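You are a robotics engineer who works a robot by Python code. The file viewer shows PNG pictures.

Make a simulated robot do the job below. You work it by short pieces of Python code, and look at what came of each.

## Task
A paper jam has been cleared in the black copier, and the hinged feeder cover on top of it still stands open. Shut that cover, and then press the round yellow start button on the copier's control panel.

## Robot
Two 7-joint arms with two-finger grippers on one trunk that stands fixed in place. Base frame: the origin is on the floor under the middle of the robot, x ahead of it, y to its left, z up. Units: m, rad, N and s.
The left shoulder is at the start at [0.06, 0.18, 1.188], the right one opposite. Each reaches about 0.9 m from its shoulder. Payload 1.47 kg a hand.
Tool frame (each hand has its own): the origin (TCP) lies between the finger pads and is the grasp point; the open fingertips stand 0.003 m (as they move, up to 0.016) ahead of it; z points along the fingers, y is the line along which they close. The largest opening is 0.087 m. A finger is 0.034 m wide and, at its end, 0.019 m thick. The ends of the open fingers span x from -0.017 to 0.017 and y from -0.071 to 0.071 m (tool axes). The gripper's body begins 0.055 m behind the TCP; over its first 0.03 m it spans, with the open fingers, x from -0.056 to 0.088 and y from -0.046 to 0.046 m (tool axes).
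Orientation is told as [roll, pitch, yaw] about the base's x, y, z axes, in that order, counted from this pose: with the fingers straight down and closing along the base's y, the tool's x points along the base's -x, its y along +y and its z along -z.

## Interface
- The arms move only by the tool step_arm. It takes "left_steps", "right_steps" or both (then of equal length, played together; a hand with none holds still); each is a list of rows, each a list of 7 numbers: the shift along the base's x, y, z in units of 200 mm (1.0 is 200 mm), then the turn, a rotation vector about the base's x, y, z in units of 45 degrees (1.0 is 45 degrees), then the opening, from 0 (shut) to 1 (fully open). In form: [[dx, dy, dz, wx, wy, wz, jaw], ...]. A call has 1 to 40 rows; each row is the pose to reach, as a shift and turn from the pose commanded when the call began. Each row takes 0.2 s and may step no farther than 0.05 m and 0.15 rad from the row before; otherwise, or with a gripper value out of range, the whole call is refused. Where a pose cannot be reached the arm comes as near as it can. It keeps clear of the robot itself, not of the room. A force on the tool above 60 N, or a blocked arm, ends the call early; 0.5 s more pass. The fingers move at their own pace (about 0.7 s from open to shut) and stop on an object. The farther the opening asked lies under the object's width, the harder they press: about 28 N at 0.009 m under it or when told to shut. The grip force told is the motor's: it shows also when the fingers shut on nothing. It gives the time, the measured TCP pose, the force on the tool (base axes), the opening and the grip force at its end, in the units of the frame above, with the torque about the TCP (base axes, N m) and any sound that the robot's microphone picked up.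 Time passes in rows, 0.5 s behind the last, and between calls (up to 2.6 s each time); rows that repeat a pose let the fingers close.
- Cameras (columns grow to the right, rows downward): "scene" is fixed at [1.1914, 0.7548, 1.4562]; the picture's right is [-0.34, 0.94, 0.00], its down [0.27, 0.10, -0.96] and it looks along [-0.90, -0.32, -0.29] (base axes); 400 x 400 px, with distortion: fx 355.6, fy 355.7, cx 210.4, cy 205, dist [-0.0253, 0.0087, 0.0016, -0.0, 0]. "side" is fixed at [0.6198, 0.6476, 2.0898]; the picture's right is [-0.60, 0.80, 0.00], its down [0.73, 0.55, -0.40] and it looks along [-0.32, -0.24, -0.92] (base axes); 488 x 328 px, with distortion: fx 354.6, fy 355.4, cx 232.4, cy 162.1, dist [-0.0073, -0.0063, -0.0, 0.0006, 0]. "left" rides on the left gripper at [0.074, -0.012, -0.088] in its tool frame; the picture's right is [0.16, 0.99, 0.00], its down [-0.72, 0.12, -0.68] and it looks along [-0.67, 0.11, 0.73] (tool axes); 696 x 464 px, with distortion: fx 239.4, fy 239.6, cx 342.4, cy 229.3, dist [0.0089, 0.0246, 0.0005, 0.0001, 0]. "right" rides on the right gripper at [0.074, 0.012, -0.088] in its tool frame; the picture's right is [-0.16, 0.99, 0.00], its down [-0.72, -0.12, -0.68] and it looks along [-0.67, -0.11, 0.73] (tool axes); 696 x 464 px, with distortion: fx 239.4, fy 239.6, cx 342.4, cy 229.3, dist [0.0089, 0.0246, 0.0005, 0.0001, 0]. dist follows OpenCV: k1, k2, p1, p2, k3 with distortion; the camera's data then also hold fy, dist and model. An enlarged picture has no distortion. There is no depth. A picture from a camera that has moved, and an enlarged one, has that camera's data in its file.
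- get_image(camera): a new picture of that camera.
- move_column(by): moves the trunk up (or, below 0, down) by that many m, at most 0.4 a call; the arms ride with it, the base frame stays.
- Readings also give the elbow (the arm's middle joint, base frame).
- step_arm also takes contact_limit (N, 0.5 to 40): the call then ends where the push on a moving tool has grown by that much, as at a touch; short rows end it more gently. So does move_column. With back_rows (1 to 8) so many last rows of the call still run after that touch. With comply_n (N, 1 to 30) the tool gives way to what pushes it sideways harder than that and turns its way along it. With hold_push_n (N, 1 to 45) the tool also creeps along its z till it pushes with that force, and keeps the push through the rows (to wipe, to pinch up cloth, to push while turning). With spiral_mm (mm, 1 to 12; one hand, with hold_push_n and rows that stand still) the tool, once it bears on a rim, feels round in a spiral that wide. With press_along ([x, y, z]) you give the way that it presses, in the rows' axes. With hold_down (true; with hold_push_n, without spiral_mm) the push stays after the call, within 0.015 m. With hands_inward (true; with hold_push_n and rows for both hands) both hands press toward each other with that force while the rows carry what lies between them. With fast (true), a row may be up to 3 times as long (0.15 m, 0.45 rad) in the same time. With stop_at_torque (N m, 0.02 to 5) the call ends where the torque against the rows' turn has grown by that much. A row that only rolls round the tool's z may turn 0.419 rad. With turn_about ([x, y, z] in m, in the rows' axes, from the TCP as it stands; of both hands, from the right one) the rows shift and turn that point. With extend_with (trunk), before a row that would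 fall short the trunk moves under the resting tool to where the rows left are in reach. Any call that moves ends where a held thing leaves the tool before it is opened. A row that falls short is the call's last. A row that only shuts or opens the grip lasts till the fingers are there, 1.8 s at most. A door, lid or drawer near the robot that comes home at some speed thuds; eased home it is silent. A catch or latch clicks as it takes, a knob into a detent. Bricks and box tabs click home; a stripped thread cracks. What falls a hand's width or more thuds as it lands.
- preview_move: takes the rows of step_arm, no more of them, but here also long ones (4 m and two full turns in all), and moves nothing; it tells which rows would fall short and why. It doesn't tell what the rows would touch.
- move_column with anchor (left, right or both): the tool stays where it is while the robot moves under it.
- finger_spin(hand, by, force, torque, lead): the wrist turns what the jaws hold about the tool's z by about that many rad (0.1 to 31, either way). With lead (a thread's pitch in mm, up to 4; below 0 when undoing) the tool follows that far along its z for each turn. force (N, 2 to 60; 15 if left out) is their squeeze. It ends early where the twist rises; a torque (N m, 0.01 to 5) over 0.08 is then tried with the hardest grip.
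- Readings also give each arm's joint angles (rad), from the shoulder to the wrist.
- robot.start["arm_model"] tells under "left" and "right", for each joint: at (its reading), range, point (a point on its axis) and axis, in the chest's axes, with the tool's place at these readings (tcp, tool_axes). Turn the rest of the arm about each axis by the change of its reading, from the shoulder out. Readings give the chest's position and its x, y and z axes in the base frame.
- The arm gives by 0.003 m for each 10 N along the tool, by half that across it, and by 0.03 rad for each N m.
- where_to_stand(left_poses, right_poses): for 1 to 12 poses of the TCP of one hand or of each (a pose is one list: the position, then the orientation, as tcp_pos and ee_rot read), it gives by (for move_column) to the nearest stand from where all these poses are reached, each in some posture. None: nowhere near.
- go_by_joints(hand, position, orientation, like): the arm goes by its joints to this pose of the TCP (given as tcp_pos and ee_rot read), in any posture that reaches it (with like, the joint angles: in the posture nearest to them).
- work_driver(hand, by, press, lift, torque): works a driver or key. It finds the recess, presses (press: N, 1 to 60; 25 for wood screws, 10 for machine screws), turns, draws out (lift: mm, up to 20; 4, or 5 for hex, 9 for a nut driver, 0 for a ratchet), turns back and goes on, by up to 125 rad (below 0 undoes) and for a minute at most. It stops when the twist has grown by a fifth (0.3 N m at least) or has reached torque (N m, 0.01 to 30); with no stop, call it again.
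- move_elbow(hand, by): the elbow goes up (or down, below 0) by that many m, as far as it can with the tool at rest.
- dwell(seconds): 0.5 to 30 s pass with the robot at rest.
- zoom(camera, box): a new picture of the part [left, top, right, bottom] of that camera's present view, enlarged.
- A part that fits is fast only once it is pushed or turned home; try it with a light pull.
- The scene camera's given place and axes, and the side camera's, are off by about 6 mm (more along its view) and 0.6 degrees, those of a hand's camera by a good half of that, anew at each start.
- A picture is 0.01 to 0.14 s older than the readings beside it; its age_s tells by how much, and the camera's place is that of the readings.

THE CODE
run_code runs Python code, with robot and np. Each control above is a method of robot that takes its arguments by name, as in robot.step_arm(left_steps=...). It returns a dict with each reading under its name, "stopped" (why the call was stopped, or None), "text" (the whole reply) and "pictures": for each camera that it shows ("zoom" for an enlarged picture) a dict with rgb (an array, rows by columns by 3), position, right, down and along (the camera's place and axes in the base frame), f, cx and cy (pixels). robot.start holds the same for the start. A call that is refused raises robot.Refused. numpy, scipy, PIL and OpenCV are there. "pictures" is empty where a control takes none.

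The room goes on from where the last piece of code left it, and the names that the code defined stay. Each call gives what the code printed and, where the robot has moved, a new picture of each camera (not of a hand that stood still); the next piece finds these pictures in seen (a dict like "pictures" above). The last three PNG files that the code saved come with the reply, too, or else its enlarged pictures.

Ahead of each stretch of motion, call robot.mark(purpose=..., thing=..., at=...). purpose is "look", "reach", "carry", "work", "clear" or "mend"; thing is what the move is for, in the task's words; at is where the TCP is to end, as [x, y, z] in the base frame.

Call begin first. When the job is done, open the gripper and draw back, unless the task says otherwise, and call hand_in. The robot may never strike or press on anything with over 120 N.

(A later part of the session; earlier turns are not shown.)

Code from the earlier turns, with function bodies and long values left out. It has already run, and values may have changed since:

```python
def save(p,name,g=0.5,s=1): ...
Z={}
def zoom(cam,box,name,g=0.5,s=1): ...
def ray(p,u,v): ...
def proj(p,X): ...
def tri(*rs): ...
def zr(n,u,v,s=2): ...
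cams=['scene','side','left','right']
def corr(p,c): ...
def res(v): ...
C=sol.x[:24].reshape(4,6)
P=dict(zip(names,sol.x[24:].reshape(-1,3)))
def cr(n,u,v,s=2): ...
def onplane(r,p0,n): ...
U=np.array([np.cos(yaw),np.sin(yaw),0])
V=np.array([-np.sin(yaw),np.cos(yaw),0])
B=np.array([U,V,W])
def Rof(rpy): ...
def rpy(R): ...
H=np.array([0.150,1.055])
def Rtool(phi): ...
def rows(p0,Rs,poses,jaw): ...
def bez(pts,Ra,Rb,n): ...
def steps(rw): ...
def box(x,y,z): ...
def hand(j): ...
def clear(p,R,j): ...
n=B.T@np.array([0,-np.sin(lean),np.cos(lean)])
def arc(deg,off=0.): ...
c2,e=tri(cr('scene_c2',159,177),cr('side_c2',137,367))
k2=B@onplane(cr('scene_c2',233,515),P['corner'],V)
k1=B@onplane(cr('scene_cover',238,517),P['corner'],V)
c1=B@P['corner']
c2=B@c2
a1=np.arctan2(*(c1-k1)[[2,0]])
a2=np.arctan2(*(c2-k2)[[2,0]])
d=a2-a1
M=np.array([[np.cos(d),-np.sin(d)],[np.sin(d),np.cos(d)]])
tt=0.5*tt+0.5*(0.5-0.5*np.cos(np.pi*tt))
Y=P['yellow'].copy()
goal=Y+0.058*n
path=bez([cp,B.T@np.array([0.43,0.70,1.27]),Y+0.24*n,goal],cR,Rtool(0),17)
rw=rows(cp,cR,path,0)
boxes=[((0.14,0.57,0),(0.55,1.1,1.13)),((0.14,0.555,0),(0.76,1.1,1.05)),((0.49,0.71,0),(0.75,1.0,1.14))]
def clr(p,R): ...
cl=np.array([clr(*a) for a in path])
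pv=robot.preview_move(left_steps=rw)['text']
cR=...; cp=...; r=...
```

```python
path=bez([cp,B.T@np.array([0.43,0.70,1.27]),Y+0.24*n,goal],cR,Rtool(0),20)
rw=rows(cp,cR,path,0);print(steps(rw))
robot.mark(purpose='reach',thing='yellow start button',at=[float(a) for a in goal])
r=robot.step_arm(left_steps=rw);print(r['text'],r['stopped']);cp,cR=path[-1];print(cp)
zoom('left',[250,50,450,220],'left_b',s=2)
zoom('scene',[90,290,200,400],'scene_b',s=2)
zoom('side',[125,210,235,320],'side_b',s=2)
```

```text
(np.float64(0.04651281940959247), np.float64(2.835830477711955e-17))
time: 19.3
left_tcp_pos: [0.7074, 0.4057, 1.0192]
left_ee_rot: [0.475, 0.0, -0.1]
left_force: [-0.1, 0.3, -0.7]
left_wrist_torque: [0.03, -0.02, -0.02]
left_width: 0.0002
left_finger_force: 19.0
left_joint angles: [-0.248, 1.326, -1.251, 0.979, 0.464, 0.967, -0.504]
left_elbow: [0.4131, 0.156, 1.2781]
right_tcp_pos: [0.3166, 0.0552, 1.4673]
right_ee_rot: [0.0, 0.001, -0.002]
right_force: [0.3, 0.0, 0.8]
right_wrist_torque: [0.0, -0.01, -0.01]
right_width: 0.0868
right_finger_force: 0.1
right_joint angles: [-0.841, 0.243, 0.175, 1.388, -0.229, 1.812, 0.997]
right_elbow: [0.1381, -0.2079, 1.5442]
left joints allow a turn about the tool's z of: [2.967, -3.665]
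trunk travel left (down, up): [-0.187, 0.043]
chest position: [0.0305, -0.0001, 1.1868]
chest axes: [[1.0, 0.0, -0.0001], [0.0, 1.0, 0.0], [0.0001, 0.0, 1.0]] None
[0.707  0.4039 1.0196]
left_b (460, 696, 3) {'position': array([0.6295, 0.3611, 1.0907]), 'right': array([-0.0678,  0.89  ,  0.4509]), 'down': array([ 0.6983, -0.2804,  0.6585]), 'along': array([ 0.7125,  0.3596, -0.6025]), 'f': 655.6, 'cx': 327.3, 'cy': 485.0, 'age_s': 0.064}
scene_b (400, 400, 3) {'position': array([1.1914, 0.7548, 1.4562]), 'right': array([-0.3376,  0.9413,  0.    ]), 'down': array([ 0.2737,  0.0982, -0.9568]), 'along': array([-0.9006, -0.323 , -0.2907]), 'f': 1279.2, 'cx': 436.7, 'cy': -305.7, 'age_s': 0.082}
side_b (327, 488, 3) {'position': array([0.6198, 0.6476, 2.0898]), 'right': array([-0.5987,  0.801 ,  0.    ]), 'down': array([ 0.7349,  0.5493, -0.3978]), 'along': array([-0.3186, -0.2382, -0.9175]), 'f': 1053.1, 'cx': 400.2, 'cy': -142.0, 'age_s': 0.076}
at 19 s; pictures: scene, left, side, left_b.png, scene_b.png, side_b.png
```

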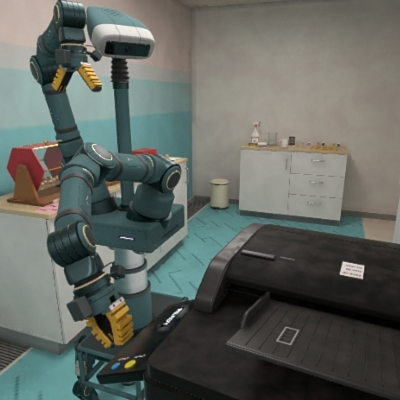

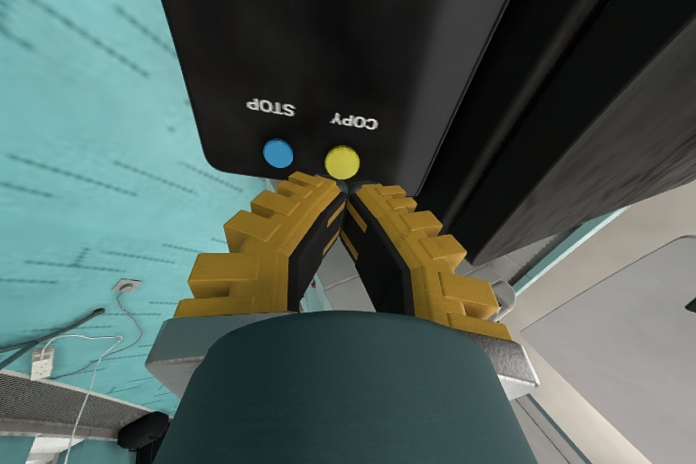

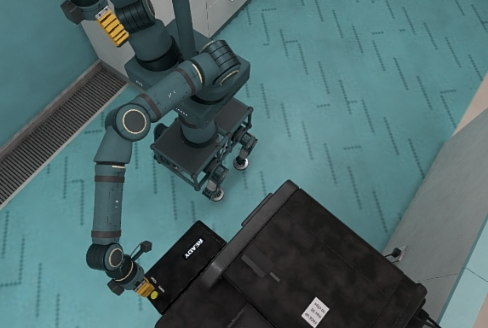

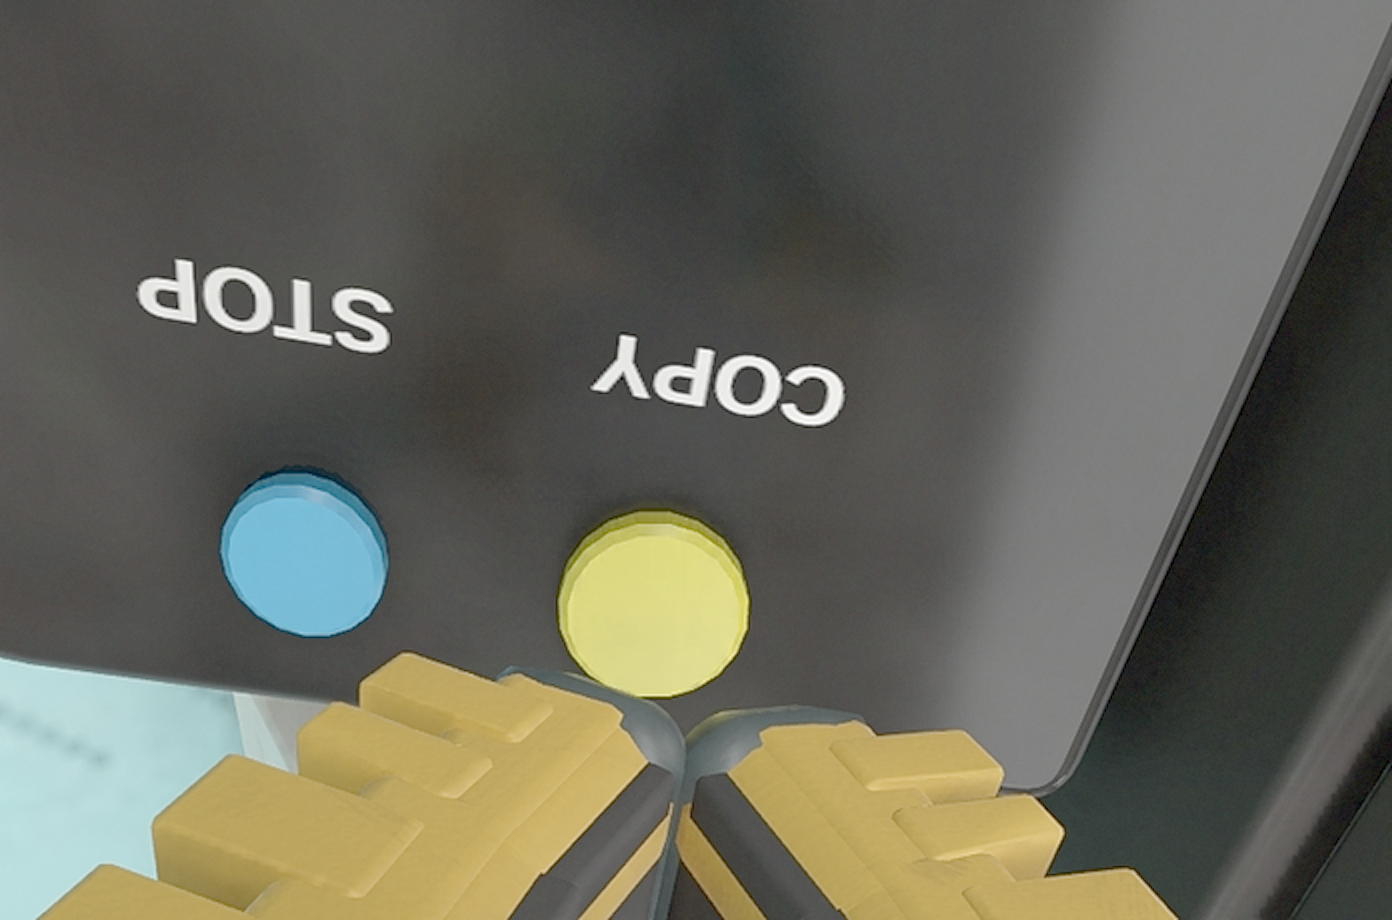

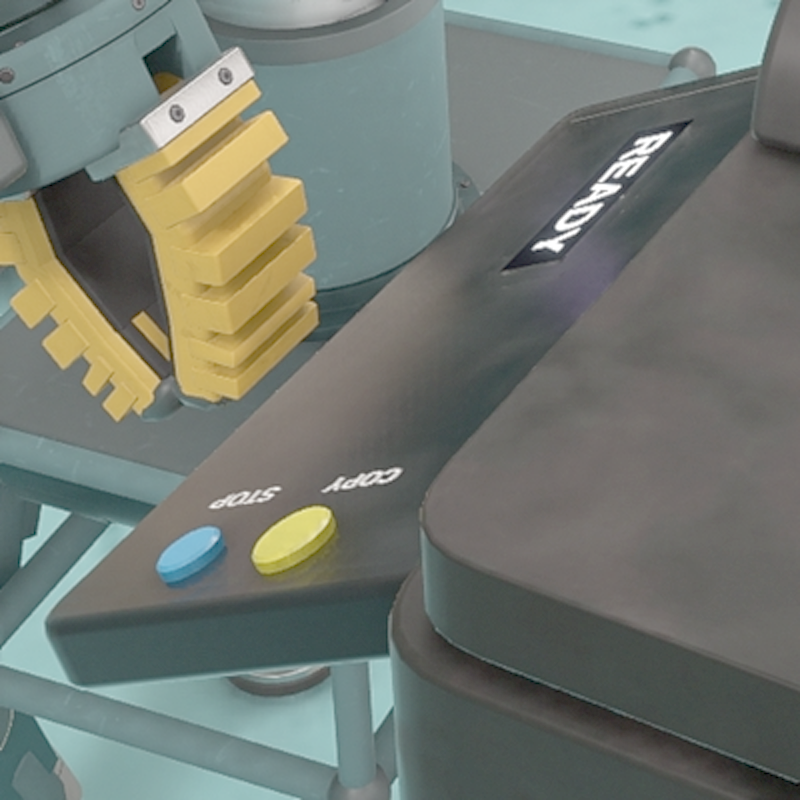

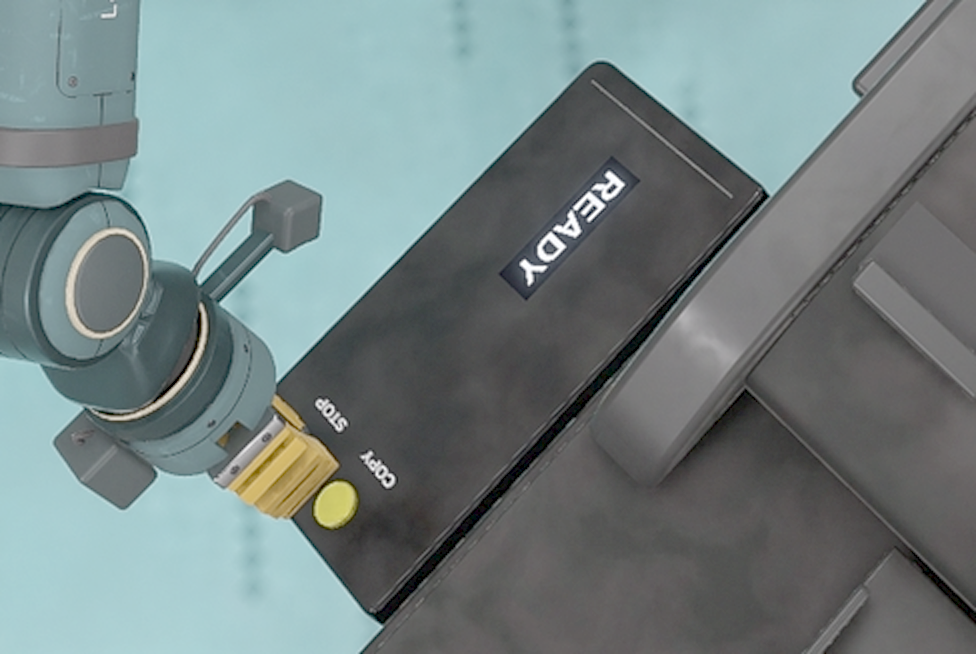

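```python
y2,e=tri(zr('left_b',654,612),cr('scene_b',292,535),cr('side_b',335,504));print(y2,e,Y)
b2,e=tri(zr('left_b',302,562),cr('scene_b',189,551));print(b2,e)
tp=np.array(r['left_tcp_pos']);Rm=Rof(r['left_ee_rot'])
print('tool frame',Rm.T@(y2-tp),Rm.T@(b2-tp))
for z in ('left_b','scene_b','side_b'):
    p=Z[z] if z=='left_b' else corr(Z[z],C[cams.index(z.split('_')[0])])
    print(z,[2*proj(p,tp+Rm@np.array(a)) for a in [(0,0,.016),(.017,0,.012),(-.017,0,.012),(0,0,.058)]])
```

```text
[0.7101 0.4299 0.9682] [0.0011 0.0004 0.0008] [0.7096 0.4301 0.9679]
[0.7068 0.3935 0.9495] [0.0011 0.0011]
tool frame [-0.0003 -0.0017  0.0564] [-0.0007 -0.0427  0.0564]
left_b [array([677.3066, 802.9809]), array([711.2978, 669.5592]), array([649.9983, 959.5071]), array([673.1851, 596.8013])]
scene_b [array([229.6518, 398.041 ]), array([264.0404, 346.6502]), array([180.4036, 424.2776]), array([297.6774, 538.3395])]
side_b [array([294.5046, 474.1748]), array([316.4136, 443.8496]), array([264.092 , 498.3524]), array([336.5017, 506.8322])]
at 19 s; pictures: none, as the robot has not moved
```

```python
ds=[.005,.010,.015,.020,.025,.030,.034,.037,.039,.041,.043,.045,.047,.049,.051]+[.044,.032,.018,.004]
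path=[(cp-d*n,cR) for d in ds]
robot.mark(purpose='work',thing='yellow start button',at=[float(a) for a in cp-0.044*n])
r=robot.step_arm(left_steps=rows(cp,cR,path,0),contact_limit=10,back_rows=4);print(r['text'],r['stopped'])
zoom('scene',[90,290,200,400],'scene_b2',s=2)
zoom('side',[125,210,235,320],'side_b2',s=2)
```

```text
time: 24.6
left_tcp_pos: [0.7059, 0.4059, 1.0167]
left_ee_rot: [0.475, 0.0, -0.1]
left_force: [0.1, -0.8, -0.4]
left_wrist_torque: [-0.01, 0.01, -0.02]
left_width: 0.0002
left_finger_force: 18.5
left_joint angles: [-0.243, 1.318, -1.229, 0.986, 0.438, 0.953, -0.496]
left_elbow: [0.4142, 0.1568, 1.2784]
right_tcp_pos: [0.3164, 0.0551, 1.4674]
right_ee_rot: [0.0, 0.001, -0.002]
right_force: [0.2, 0.1, 0.3]
right_wrist_torque: [-0.01, 0.04, 0.0]
right_width: 0.0868
right_finger_force: 0.0
right_joint angles: [-0.841, 0.243, 0.175, 1.388, -0.229, 1.812, 0.997]
right_elbow: [0.1381, -0.2079, 1.5442]
left joints allow a turn about the tool's z of: [2.967, -3.665]
trunk travel left (down, up): [-0.187, 0.043]
chest position: [0.0303, -0.0002, 1.1868]
chest axes: [[1.0, 0.0, 0.0001], [0.0, 1.0, 0.0001], [-0.0001, -0.0001, 1.0]]
heard: click None
scene_b2 (400, 400, 3) {'position': array([1.1914, 0.7548, 1.4562]), 'right': array([-0.3376,  0.9413,  0.    ]), 'down': array([ 0.2737,  0.0982, -0.9568]), 'along': array([-0.9006, -0.323 , -0.2907]), 'f': 1279.2, 'cx': 436.7, 'cy': -305.7, 'age_s': 0.084}
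side_b2 (327, 488, 3) {'position': array([0.6198, 0.6476, 2.0898]), 'right': array([-0.5987,  0.801 ,  0.    ]), 'down': array([ 0.7349,  0.5493, -0.3978]), 'along': array([-0.3186, -0.2382, -0.9175]), 'f': 1053.1, 'cx': 400.2, 'cy': -142.0, 'age_s': 0.078}
at 25 s; pictures: scene, side, scene_b2.png, side_b2.png
```

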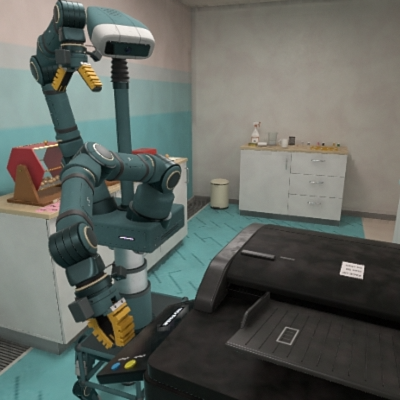

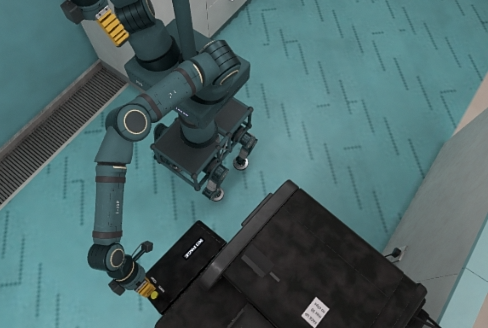

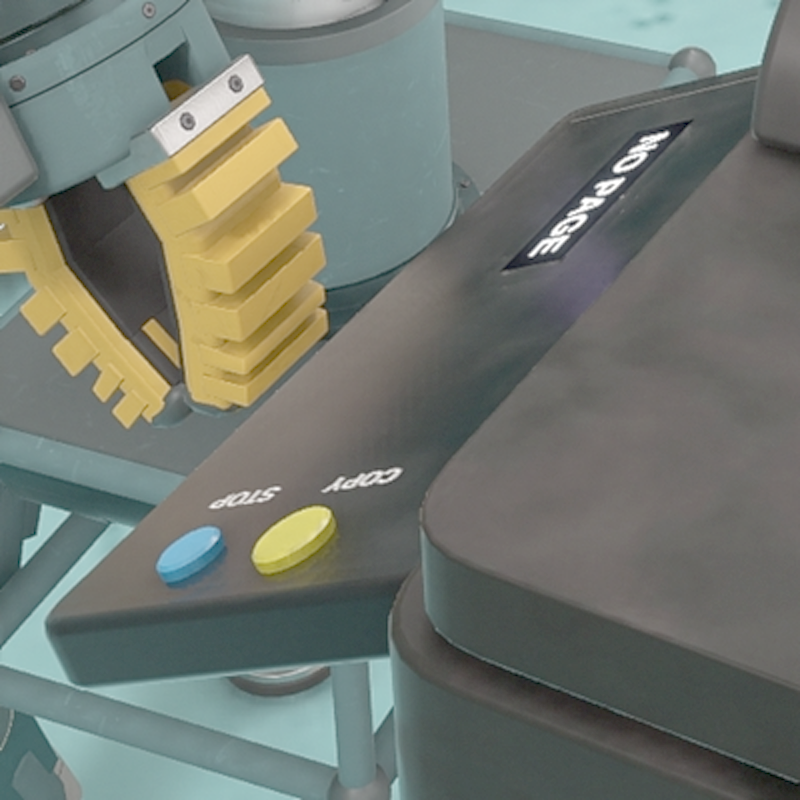

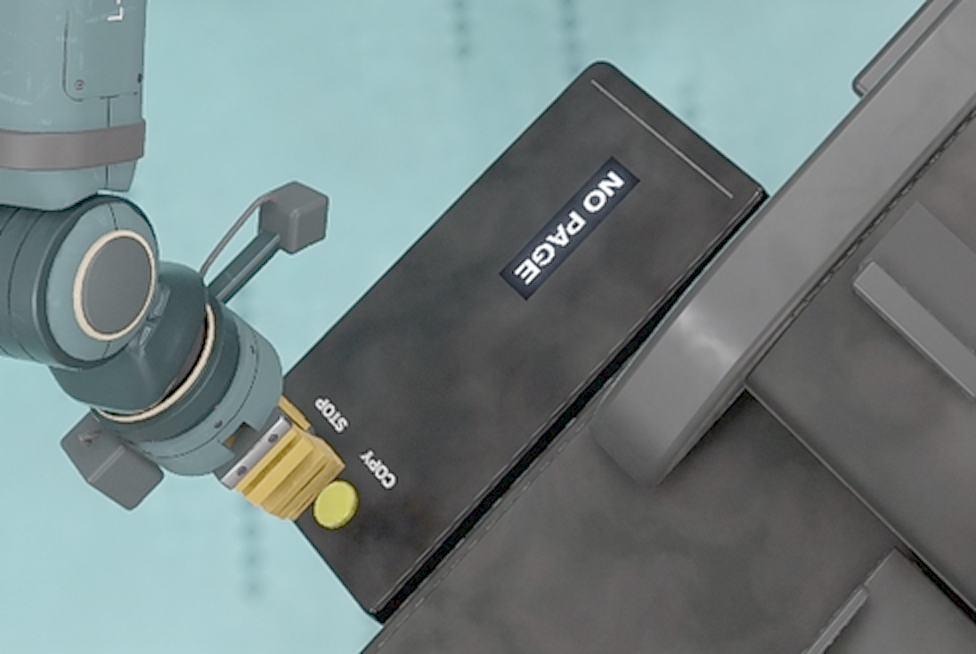

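```python
cp,cR=path[-1]
goal=cp+0.14*n-0.07*U
path=bez([cp,cp+0.08*n,goal],cR,cR,8)
robot.mark(purpose='clear',thing='yellow start button',at=[float(a) for a in goal])
r=robot.step_arm(left_steps=rows(cp,cR,path,[0,0.1,0.35,0.6,0.85,1,1,1]));print(r['text'],r['stopped'])
zoom('scene',[90,170,400,400],'scene_end',s=2)
zoom('side',[125,160,440,328],'side_end',s=2)
```

```text
time: 26.6
left_tcp_pos: [0.6309, 0.3498, 1.1411]
left_ee_rot: [0.471, 0.0, -0.097]
left_force: [-0.1, -0.2, 0.7]
left_wrist_torque: [0.0, 0.03, 0.02]
left_width: 0.0869
left_finger_force: 0.0
left_joint angles: [-0.623, 1.103, -1.386, 1.41, 0.391, 0.958, -0.572]
left_elbow: [0.3493, 0.0835, 1.3936]
right_tcp_pos: [0.3166, 0.055, 1.4673]
right_ee_rot: [0.0, 0.001, -0.002]
right_force: [-0.5, -0.7, 0.4]
right_wrist_torque: [-0.01, 0.01, 0.02]
right_width: 0.0868
right_finger_force: 0.0
right_joint angles: [-0.841, 0.241, 0.175, 1.395, -0.229, 1.806, 0.997]
right_elbow: [0.1349, -0.2075, 1.5469]
left joints allow a turn about the tool's z of: [0.349, -4.014]
trunk travel left (down, up): [-0.187, 0.043]
chest position: [0.0305, -0.0009, 1.1887]
chest axes: [[1.0, 0.0, -0.0001], [0.0, 1.0, 0.0001], [0.0001, -0.0001, 1.0]] None
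scene_end (400, 400, 3) {'position': array([1.1914, 0.7548, 1.4562]), 'right': array([-0.3376,  0.9413,  0.    ]), 'down': array([ 0.2737,  0.0982, -0.9568]), 'along': array([-0.9006, -0.323 , -0.2907]), 'f': 454.8, 'cx': 154.9, 'cy': 125.2, 'age_s': 0.089}
side_end (327, 488, 3) {'position': array([0.6198, 0.6476, 2.0898]), 'right': array([-0.5987,  0.801 ,  0.    ]), 'down': array([ 0.7349,  0.5493, -0.3978]), 'along': array([-0.3186, -0.2382, -0.9175]), 'f': 547.0, 'cx': 166.1, 'cy': 58.8, 'age_s': 0.083}
at 27 s; pictures: scene, left, side, scene_end.png, side_end.png
```

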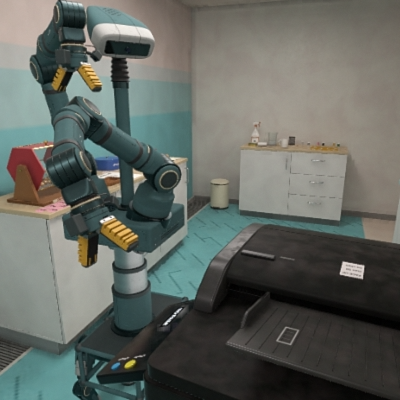

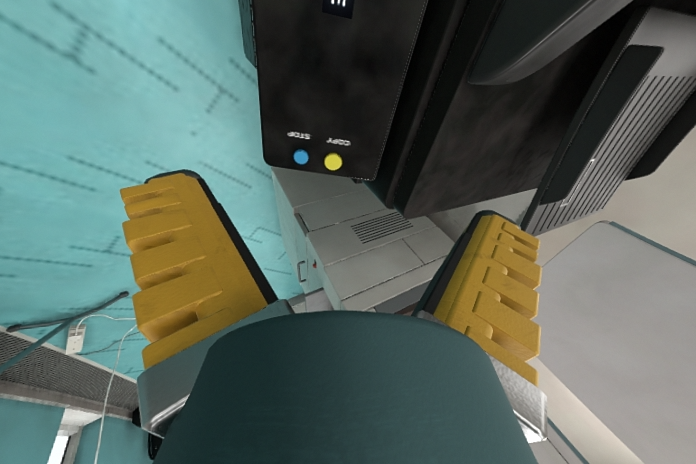

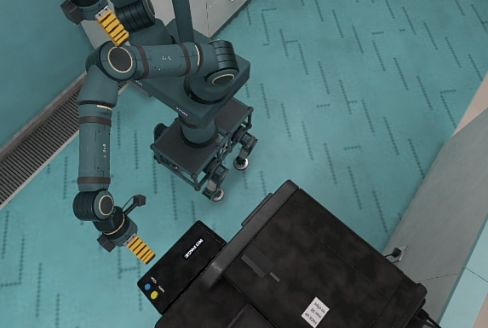

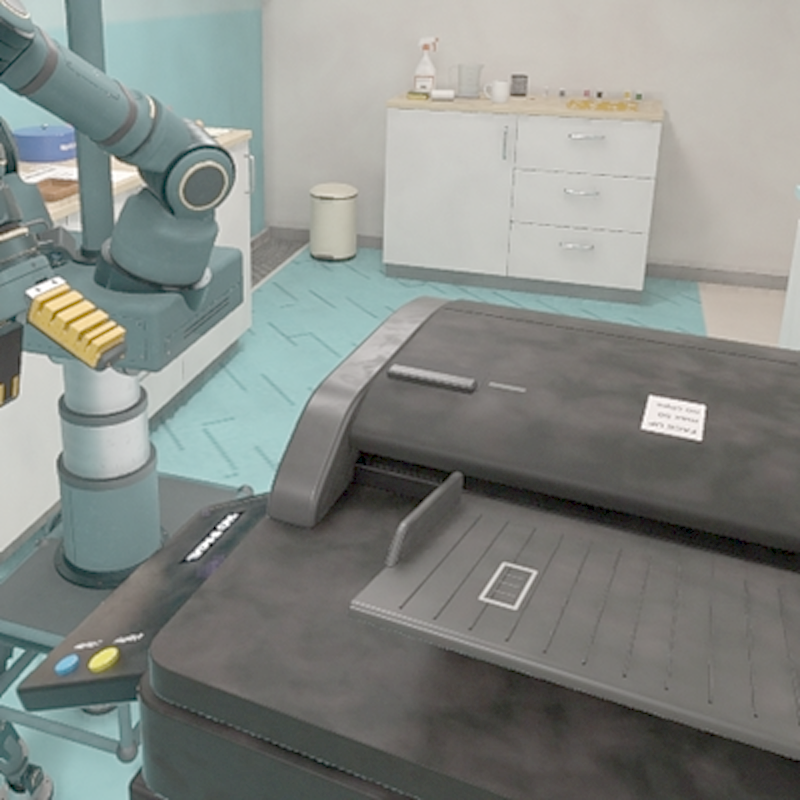

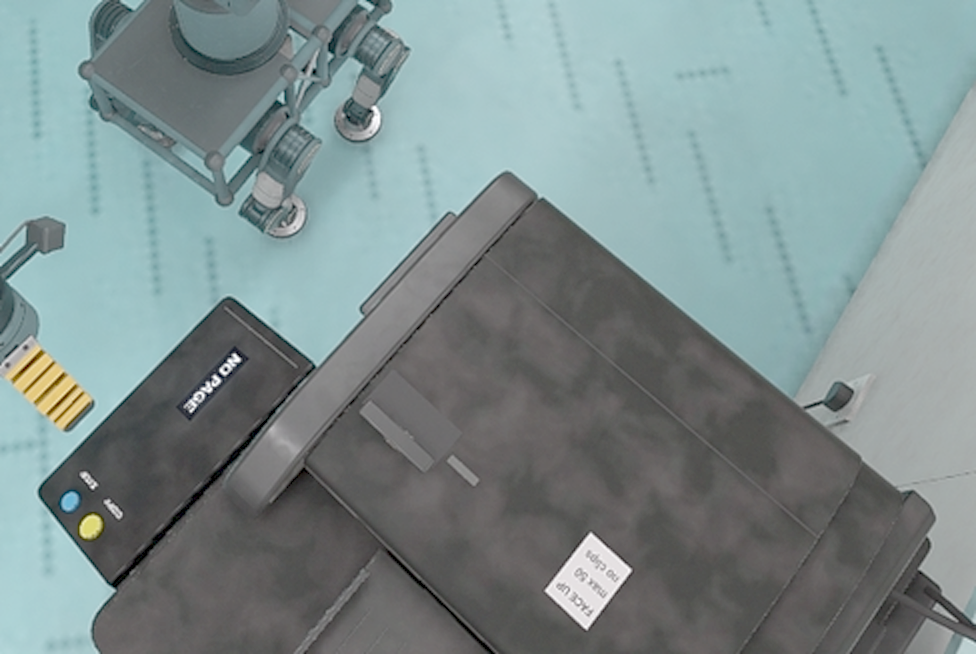

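Request:
hand_in()

```text
Handed in.
```

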